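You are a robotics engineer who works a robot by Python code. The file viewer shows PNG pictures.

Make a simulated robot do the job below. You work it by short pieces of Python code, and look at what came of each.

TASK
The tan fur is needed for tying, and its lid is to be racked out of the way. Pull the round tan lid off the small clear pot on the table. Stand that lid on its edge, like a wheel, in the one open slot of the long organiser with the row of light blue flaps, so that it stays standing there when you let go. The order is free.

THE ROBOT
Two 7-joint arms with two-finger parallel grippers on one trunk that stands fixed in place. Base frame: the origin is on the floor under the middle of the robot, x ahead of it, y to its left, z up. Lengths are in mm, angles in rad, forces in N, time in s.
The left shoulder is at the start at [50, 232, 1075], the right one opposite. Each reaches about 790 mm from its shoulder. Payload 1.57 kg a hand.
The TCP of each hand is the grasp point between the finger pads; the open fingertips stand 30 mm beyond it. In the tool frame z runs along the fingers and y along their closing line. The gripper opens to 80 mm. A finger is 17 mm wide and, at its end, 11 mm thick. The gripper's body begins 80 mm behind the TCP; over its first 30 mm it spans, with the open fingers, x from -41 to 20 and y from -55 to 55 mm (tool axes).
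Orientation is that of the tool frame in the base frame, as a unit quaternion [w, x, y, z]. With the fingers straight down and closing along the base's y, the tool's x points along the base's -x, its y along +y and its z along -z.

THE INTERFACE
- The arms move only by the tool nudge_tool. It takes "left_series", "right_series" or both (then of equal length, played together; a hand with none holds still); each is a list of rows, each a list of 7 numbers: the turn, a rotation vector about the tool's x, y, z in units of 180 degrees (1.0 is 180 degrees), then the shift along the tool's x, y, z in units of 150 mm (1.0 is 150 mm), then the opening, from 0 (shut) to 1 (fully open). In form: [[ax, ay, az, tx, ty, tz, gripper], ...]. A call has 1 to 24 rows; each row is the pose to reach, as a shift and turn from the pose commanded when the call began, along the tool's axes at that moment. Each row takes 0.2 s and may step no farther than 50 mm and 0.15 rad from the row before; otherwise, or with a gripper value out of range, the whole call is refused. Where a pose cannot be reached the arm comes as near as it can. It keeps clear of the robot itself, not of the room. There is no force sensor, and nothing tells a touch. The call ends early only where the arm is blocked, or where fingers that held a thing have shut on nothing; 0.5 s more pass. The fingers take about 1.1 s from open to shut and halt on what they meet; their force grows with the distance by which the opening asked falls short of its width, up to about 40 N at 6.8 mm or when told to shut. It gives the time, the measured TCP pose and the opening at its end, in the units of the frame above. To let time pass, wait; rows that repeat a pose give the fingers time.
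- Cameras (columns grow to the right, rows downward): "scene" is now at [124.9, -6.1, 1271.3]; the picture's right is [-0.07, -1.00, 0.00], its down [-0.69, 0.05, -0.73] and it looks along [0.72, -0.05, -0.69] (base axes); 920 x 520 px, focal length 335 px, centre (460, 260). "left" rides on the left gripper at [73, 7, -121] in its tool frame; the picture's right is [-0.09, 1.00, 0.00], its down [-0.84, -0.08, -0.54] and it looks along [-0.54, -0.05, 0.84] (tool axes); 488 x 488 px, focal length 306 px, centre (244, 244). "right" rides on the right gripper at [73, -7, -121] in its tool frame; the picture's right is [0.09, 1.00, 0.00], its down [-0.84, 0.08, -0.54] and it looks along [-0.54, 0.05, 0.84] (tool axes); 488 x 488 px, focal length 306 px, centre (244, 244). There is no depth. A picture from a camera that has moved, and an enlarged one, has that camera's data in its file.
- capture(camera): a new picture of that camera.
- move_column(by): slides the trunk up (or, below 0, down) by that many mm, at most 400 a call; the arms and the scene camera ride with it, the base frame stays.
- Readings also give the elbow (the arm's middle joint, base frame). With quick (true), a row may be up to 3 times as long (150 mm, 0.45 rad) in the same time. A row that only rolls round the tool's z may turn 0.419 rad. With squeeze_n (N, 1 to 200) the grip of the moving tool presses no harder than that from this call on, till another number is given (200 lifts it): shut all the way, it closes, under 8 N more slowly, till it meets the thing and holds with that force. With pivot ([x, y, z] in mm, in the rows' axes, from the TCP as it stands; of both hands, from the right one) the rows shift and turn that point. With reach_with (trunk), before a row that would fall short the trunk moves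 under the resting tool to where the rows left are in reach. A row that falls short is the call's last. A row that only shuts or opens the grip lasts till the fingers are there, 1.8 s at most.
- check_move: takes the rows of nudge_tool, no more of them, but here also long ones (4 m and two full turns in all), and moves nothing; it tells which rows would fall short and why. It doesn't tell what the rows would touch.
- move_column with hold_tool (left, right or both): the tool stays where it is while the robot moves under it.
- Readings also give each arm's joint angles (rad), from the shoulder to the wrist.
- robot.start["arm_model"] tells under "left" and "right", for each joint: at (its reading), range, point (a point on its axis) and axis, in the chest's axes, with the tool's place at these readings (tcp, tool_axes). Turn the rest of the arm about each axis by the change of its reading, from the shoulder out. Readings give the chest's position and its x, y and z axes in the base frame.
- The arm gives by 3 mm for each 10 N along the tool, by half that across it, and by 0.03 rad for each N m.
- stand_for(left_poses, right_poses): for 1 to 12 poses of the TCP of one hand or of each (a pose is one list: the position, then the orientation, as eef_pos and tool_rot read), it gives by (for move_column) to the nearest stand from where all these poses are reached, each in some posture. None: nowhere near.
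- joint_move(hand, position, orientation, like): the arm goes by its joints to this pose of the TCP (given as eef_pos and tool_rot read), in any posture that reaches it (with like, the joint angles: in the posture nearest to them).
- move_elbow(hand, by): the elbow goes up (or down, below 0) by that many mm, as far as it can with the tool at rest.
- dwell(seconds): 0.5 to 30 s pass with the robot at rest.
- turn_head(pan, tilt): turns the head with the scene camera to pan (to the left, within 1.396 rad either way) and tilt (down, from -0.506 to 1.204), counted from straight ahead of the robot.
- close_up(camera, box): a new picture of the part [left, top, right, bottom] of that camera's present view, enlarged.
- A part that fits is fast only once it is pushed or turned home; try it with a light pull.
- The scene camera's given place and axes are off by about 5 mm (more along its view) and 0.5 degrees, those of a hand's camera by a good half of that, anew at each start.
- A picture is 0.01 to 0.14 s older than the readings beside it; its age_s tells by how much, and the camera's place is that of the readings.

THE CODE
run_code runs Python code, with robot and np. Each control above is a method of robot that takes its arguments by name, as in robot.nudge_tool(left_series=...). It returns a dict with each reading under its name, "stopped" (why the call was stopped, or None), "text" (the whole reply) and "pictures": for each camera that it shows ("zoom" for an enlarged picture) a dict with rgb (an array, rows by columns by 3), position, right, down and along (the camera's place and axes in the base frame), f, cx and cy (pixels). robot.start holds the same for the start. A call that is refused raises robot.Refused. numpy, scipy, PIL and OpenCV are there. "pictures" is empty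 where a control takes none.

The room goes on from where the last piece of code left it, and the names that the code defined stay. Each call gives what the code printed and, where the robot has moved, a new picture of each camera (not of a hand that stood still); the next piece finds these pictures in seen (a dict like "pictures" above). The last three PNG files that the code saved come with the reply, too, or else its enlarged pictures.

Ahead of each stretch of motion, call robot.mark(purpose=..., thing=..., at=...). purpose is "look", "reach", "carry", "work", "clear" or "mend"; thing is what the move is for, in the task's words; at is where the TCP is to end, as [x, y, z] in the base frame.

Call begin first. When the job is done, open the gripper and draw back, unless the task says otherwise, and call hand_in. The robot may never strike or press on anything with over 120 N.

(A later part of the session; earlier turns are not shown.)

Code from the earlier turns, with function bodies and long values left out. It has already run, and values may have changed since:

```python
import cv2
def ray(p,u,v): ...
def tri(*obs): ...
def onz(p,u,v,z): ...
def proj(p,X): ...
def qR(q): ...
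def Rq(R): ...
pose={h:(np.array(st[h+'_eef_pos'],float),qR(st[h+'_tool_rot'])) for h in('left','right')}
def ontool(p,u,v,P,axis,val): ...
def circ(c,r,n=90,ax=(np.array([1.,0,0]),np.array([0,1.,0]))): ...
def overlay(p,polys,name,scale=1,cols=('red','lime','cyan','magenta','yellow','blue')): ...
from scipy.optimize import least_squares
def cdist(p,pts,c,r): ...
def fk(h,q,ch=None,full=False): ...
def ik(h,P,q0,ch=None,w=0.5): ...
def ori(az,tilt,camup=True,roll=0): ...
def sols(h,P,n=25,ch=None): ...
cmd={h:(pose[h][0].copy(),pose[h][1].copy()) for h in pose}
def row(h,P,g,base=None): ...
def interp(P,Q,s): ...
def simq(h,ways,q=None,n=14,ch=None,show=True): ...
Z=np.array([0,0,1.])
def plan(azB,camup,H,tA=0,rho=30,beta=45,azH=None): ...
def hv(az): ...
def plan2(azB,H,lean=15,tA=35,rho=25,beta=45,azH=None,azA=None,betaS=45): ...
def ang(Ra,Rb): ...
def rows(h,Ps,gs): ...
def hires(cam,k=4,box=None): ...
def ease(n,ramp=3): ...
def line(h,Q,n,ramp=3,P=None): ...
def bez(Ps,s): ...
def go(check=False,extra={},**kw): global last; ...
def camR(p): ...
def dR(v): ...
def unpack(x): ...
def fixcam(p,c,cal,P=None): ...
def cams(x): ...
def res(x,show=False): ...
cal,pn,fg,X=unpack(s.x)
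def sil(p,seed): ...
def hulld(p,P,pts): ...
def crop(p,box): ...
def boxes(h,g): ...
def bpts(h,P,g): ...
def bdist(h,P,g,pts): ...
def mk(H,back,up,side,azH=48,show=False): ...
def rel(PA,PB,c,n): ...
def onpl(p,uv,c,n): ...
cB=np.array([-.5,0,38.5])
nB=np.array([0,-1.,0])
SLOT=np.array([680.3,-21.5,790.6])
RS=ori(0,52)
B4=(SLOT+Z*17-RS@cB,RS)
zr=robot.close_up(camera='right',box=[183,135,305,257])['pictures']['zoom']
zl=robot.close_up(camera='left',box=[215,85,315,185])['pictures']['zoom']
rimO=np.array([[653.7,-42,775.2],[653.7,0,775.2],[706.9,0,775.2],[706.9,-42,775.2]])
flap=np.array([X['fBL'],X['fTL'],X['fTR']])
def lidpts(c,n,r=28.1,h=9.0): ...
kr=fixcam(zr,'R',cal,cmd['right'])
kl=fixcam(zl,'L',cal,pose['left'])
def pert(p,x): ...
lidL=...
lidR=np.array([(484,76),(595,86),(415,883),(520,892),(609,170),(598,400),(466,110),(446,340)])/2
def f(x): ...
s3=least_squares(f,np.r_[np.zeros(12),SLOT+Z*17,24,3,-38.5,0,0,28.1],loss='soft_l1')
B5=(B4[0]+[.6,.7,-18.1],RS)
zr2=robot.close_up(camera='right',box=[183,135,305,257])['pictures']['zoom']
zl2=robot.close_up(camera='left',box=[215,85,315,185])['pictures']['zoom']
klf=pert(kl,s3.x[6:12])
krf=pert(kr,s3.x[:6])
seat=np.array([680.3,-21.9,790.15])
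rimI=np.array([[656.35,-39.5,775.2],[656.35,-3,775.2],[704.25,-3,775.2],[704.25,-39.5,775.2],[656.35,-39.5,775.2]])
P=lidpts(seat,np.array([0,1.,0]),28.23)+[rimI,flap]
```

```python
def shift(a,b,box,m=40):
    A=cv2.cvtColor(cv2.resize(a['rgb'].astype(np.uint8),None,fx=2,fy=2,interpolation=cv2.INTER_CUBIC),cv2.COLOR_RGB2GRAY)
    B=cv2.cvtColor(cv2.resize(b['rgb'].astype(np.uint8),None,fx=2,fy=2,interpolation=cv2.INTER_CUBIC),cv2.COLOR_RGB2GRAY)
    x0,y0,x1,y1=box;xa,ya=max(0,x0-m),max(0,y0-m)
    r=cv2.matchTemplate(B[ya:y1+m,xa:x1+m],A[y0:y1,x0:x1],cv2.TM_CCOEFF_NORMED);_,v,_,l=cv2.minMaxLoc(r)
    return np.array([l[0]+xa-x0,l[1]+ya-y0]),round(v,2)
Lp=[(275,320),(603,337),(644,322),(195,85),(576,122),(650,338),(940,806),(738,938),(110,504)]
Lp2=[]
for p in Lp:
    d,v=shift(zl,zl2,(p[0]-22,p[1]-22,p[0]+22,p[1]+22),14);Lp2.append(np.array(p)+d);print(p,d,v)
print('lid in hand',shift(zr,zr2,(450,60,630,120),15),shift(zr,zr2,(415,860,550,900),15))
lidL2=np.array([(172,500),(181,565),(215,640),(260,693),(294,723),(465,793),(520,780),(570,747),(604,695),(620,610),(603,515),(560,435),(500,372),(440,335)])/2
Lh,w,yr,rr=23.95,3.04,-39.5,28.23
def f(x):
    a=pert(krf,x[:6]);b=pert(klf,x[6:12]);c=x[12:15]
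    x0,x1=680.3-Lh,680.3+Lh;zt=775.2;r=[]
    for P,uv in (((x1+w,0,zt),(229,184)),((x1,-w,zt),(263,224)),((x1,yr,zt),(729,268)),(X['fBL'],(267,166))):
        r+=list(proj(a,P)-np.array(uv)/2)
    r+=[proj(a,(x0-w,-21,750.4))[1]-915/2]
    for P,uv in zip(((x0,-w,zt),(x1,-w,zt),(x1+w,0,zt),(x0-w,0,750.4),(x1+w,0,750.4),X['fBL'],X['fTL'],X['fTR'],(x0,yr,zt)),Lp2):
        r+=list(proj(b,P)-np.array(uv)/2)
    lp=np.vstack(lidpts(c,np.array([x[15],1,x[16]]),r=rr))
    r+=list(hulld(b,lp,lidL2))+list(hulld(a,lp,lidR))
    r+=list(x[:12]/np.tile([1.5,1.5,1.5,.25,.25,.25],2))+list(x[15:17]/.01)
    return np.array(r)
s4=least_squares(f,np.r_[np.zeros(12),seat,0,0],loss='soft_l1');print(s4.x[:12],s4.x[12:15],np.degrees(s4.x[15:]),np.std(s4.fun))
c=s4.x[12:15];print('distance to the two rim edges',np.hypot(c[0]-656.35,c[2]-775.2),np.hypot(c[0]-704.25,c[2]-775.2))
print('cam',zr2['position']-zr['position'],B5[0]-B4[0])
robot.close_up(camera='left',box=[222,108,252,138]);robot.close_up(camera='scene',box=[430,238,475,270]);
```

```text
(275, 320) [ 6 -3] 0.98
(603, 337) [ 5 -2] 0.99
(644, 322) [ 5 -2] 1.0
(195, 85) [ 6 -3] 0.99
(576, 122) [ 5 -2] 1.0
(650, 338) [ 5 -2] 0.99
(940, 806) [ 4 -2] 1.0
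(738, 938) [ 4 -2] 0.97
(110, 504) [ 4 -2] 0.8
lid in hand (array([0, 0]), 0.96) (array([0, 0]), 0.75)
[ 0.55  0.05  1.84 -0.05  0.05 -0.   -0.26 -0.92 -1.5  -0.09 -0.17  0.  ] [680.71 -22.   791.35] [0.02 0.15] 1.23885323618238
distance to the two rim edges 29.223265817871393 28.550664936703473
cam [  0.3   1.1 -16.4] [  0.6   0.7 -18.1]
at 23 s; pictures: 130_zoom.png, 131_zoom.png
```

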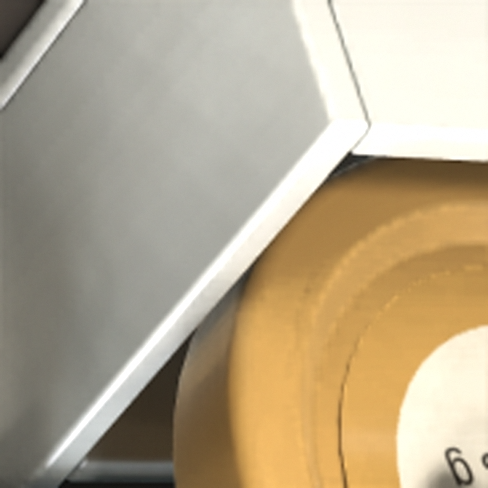

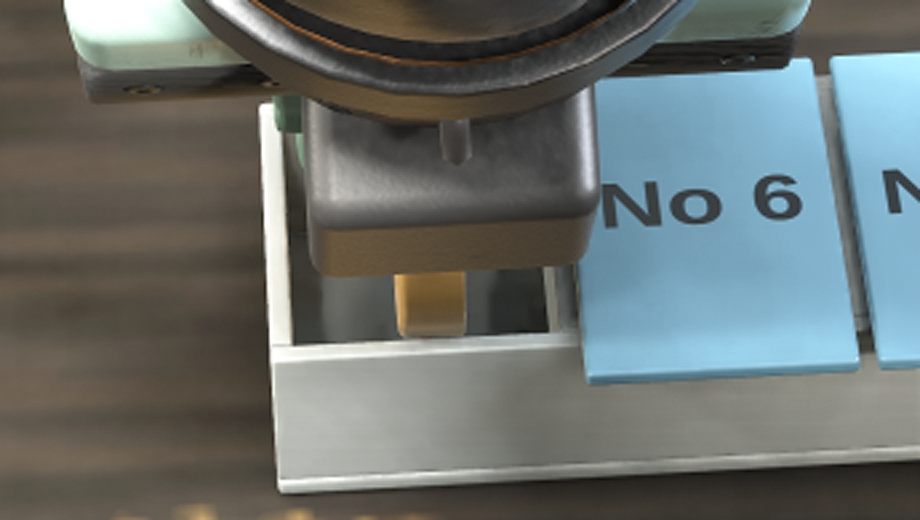

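```python
B6=(B5[0]-RS[:,2]*110+[0,-70,15],RS)
robot.mark(purpose='clear',thing='round tan lid',at=[float(x) for x in B6[0]])
go(right=([B5],0.2))
zr3=robot.close_up(camera='right',box=[183,135,305,257])['pictures']['zoom']
zl3=robot.close_up(camera='left',box=[215,85,315,185])['pictures']['zoom']
overlay(zr3,[],'a.png',2);overlay(zl3,[],'b.png',2)
```

```text
t: 23.5
left_eef_pos: [534.4, 105.5, 916.0]
left_tool_rot: [0.431, 0.451, 0.774, -0.109]
left_finger_gap: 71.8
left_joint angles: [1.77, 0.874, -1.936, 1.913, 1.192, -0.461, 0.253]
left_elbow: [250.1, 445.6, 1109.2]
right_eef_pos: [657.9, -20.9, 819.0]
right_tool_rot: [0.0, 0.945, 0.0, 0.326]
right_finger_gap: 15.9
right_joint angles: [1.665, -0.014, -2.155, 0.977, -1.836, 0.82, 1.271]
right_elbow: [345.8, -214.3, 1092.3]
right joints allow a turn about the tool's z of: [1.745, -4.189]
trunk travel left (down, up): [-244.0, 199.0]
chest position: [0.3, -0.3, 1075.0]
chest axes: [[1.0, 0.0, -0.0001], [0.0, 1.0, 0.0], [0.0001, 0.0, 1.0]]
head pan, tilt: [-0.072, 0.757]
right err [ 0.31 -0.1  -1.15] [ 0.   -0.07  0.  ]
at 23 s; pictures: scene, right, a.png, b.png
```

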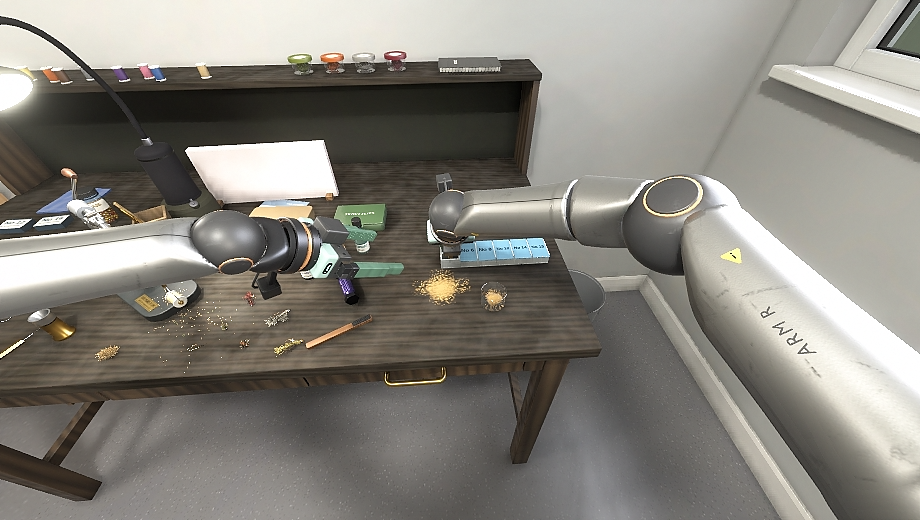

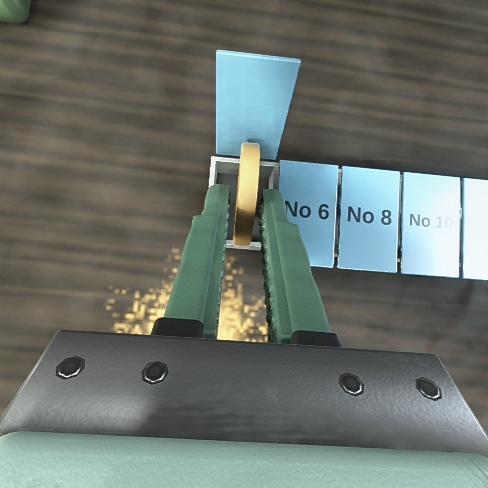

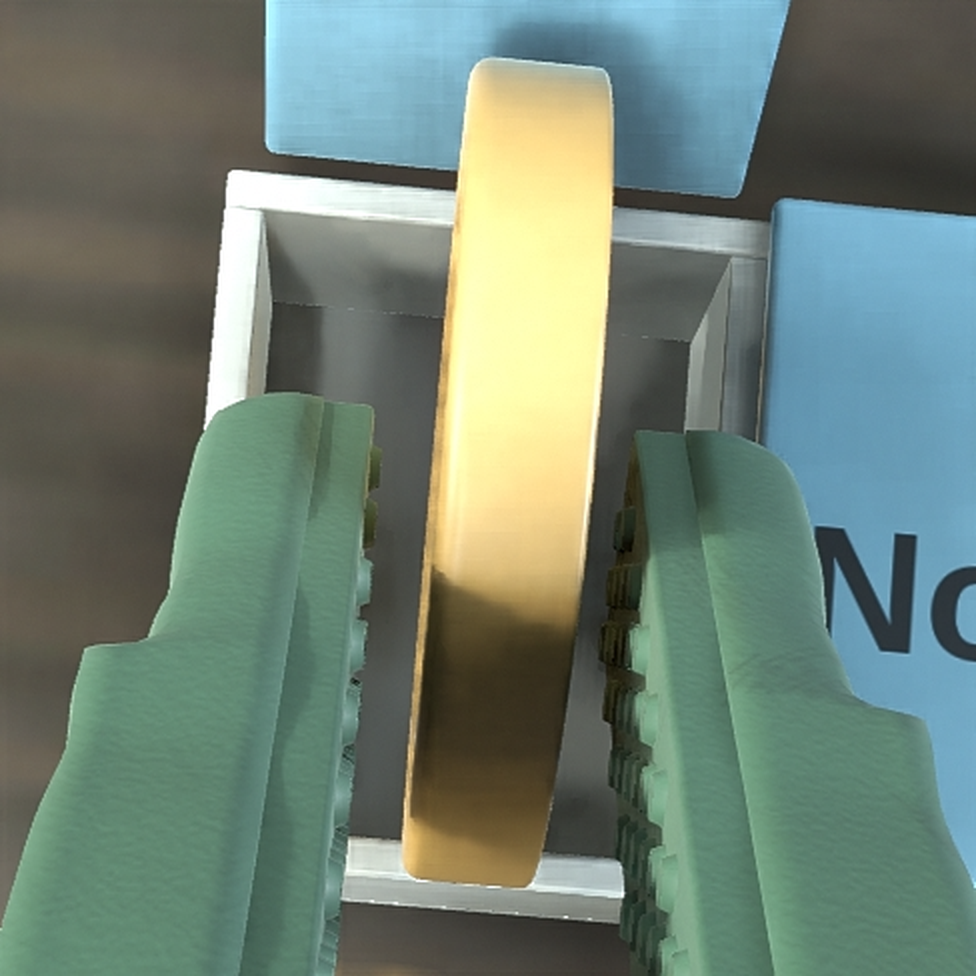

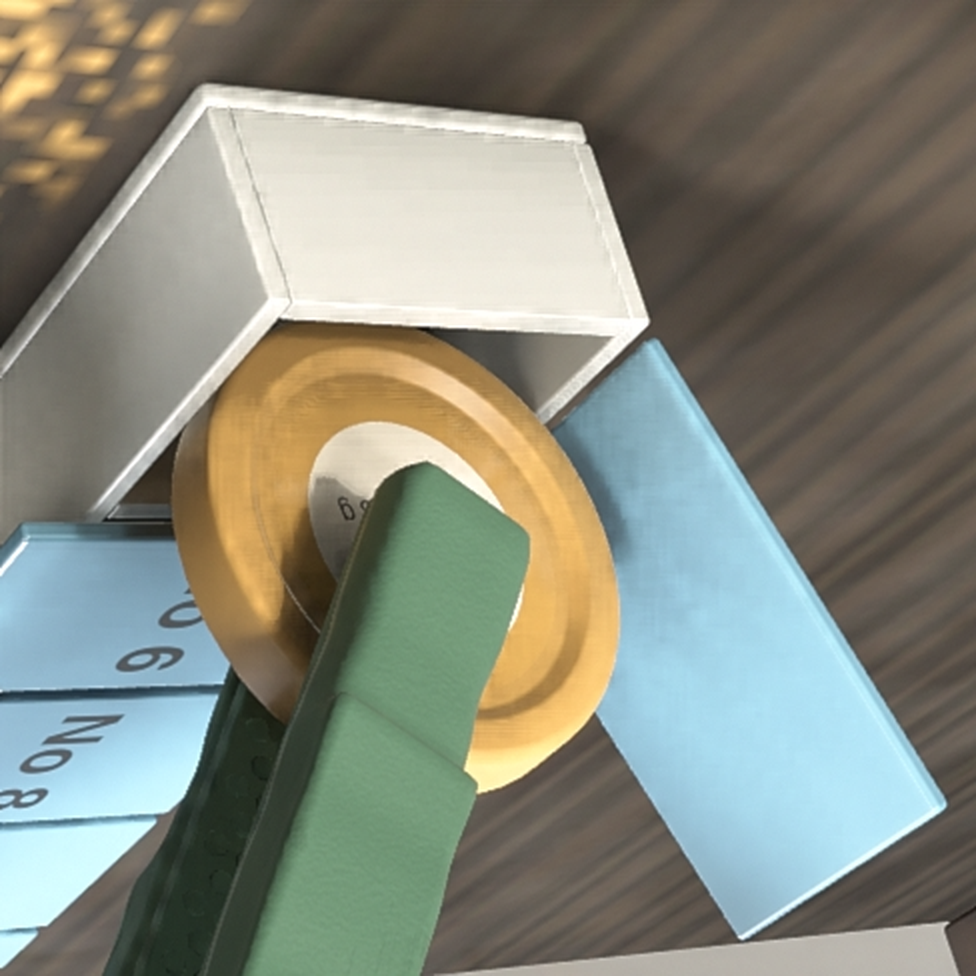

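```python
ss=ease(9)
PR=[(B5[0]-RS[:,2]*110*s+np.array([0,-70,15])*(max(0,s-.3)/.7)**1.7,RS) for s in ss]
gR=[.3,.42,.55,.68,.8,.92,1,1,1]
print(min(bdist('right',b,g,bpts('left',cmd['left'],.9)) for b,g in zip(PR,gR)))
if go(check=True,right=(PR,gR)):
    robot.mark(purpose='clear',thing='round tan lid',at=[float(x) for x in PR[-1][0]])
    go(right=(PR,gR))
robot.close_up(camera='scene',box=[410,205,580,320])
zl4=robot.close_up(camera='left',box=[215,85,315,185])['pictures']['zoom']
print('lid',shift(zl3,zl4,(570,540,635,700),15),'organiser',shift(zl3,zl4,(590,290,670,360),15))
robot.close_up(camera='right',box=[60,100,260,300]);
```

```text
32.9029171619737
every row is in reach
t: 25.6
left_eef_pos: [534.4, 105.5, 916.1]
left_tool_rot: [0.431, 0.451, 0.774, -0.109]
left_finger_gap: 71.8
left_joint angles: [1.773, 0.874, -1.936, 1.913, 1.196, -0.461, 0.25]
left_elbow: [250.0, 447.4, 1110.8]
right_eef_pos: [589.1, -90.3, 921.0]
right_tool_rot: [-0.002, 0.945, 0.002, 0.327]
right_finger_gap: 80.0
right_joint angles: [2.019, 0.339, -2.149, 1.6, -1.848, 0.939, 1.414]
right_elbow: [309.9, -316.7, 1188.1]
right joints allow a turn about the tool's z of: [1.745, -4.363]
trunk travel left (down, up): [-244.0, 199.0]
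chest position: [-0.4, -0.3, 1074.8]
chest axes: [[1.0, 0.0, 0.0], [0.0, 1.0, 0.0001], [0.0, -0.0001, 1.0]]
head pan, tilt: [-0.072, 0.757]
right err [-0.77  0.5  -0.83] [ 0.14 -0.17  0.29]
lid (array([-1,  1]), 0.96) organiser (array([-1, -1]), 0.99)
at 26 s; pictures: scene, right, 138_zoom.png, 139_zoom.png, 140_zoom.png
```

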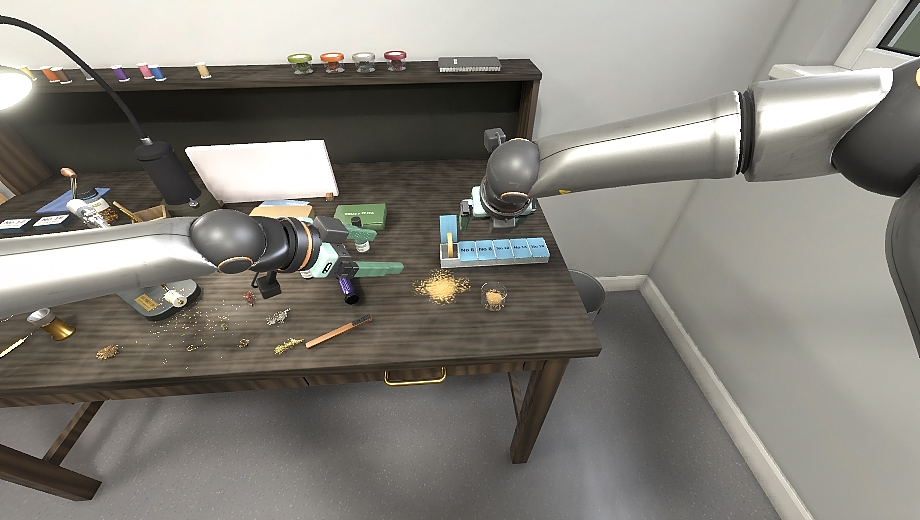

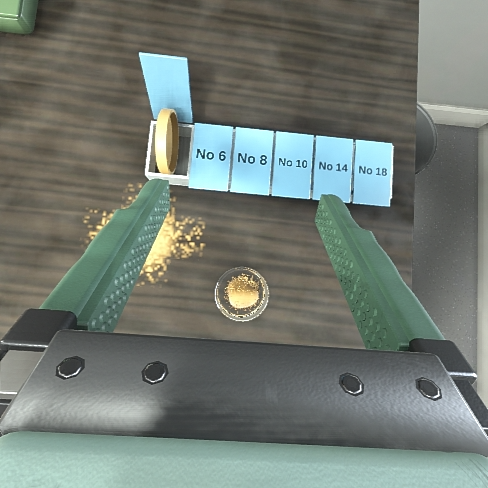

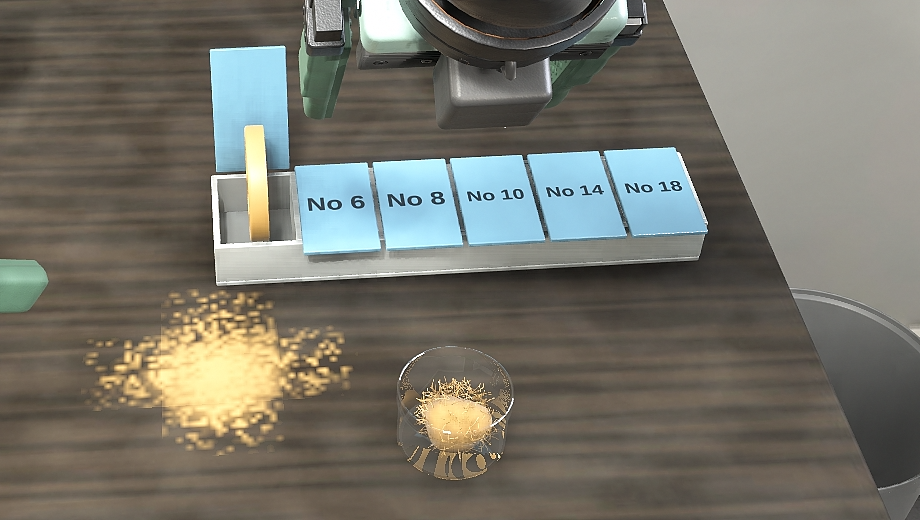

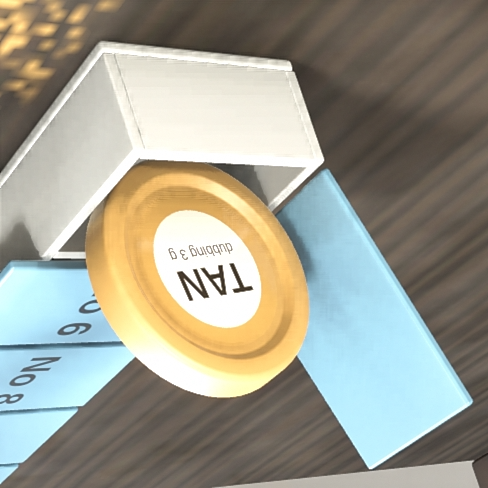

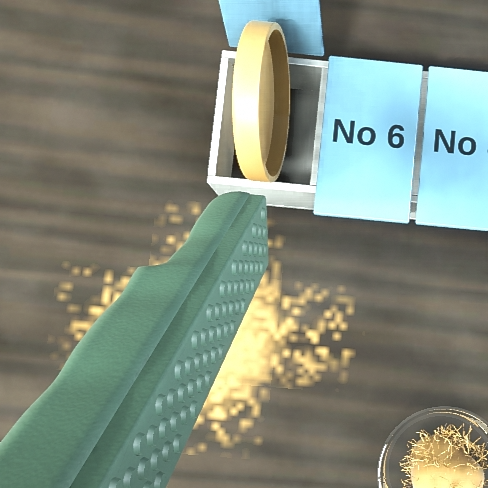

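```python
robot.dwell(seconds=3)
zl5=robot.close_up(camera='left',box=[215,85,315,185])['pictures']['zoom']
print('lid',shift(zl4,zl5,(330,470,520,630),15),'organiser',shift(zl4,zl5,(590,290,670,360),15))
robot.close_up(camera='scene',box=[410,205,580,320]);
```

```text
lid (array([0, 1]), 0.99) organiser (array([0, 1]), 1.0)
at 29 s; pictures: scene, 143_zoom.png, 144_zoom.png
```

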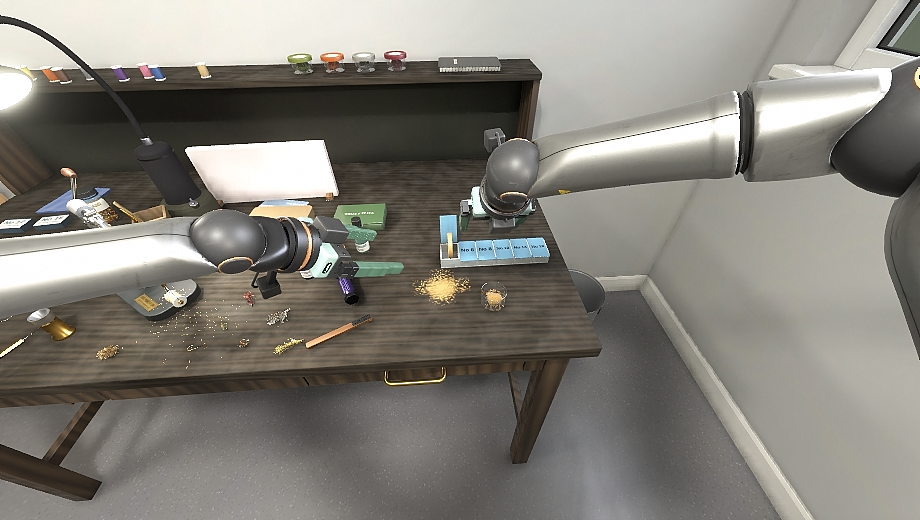

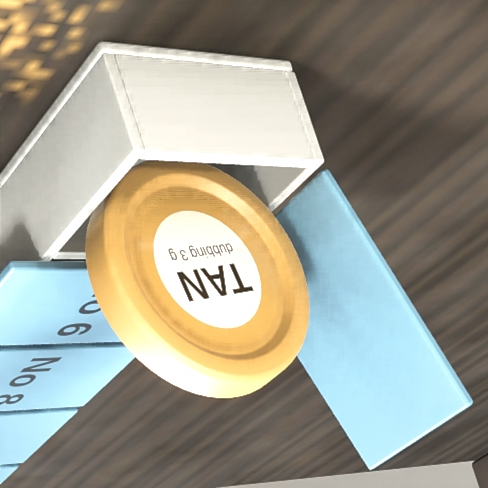

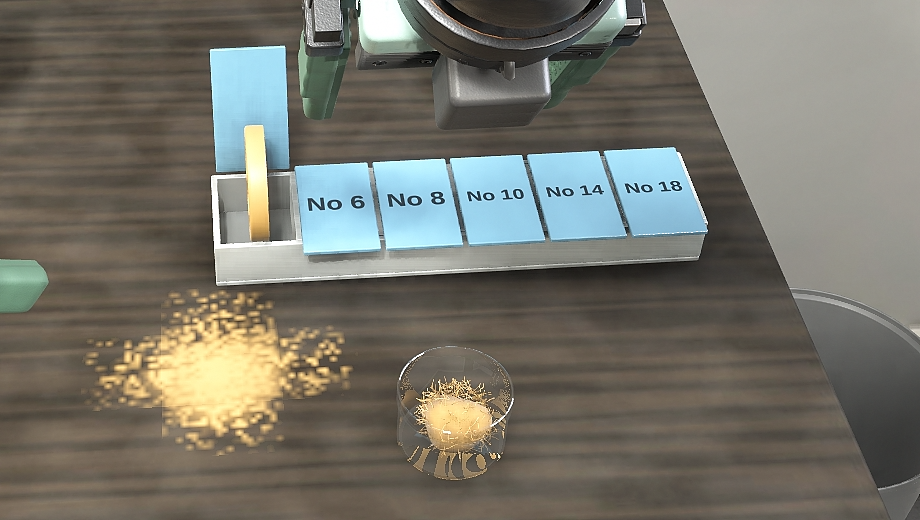

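Request:
hand_in()

```text
Handed in.
```

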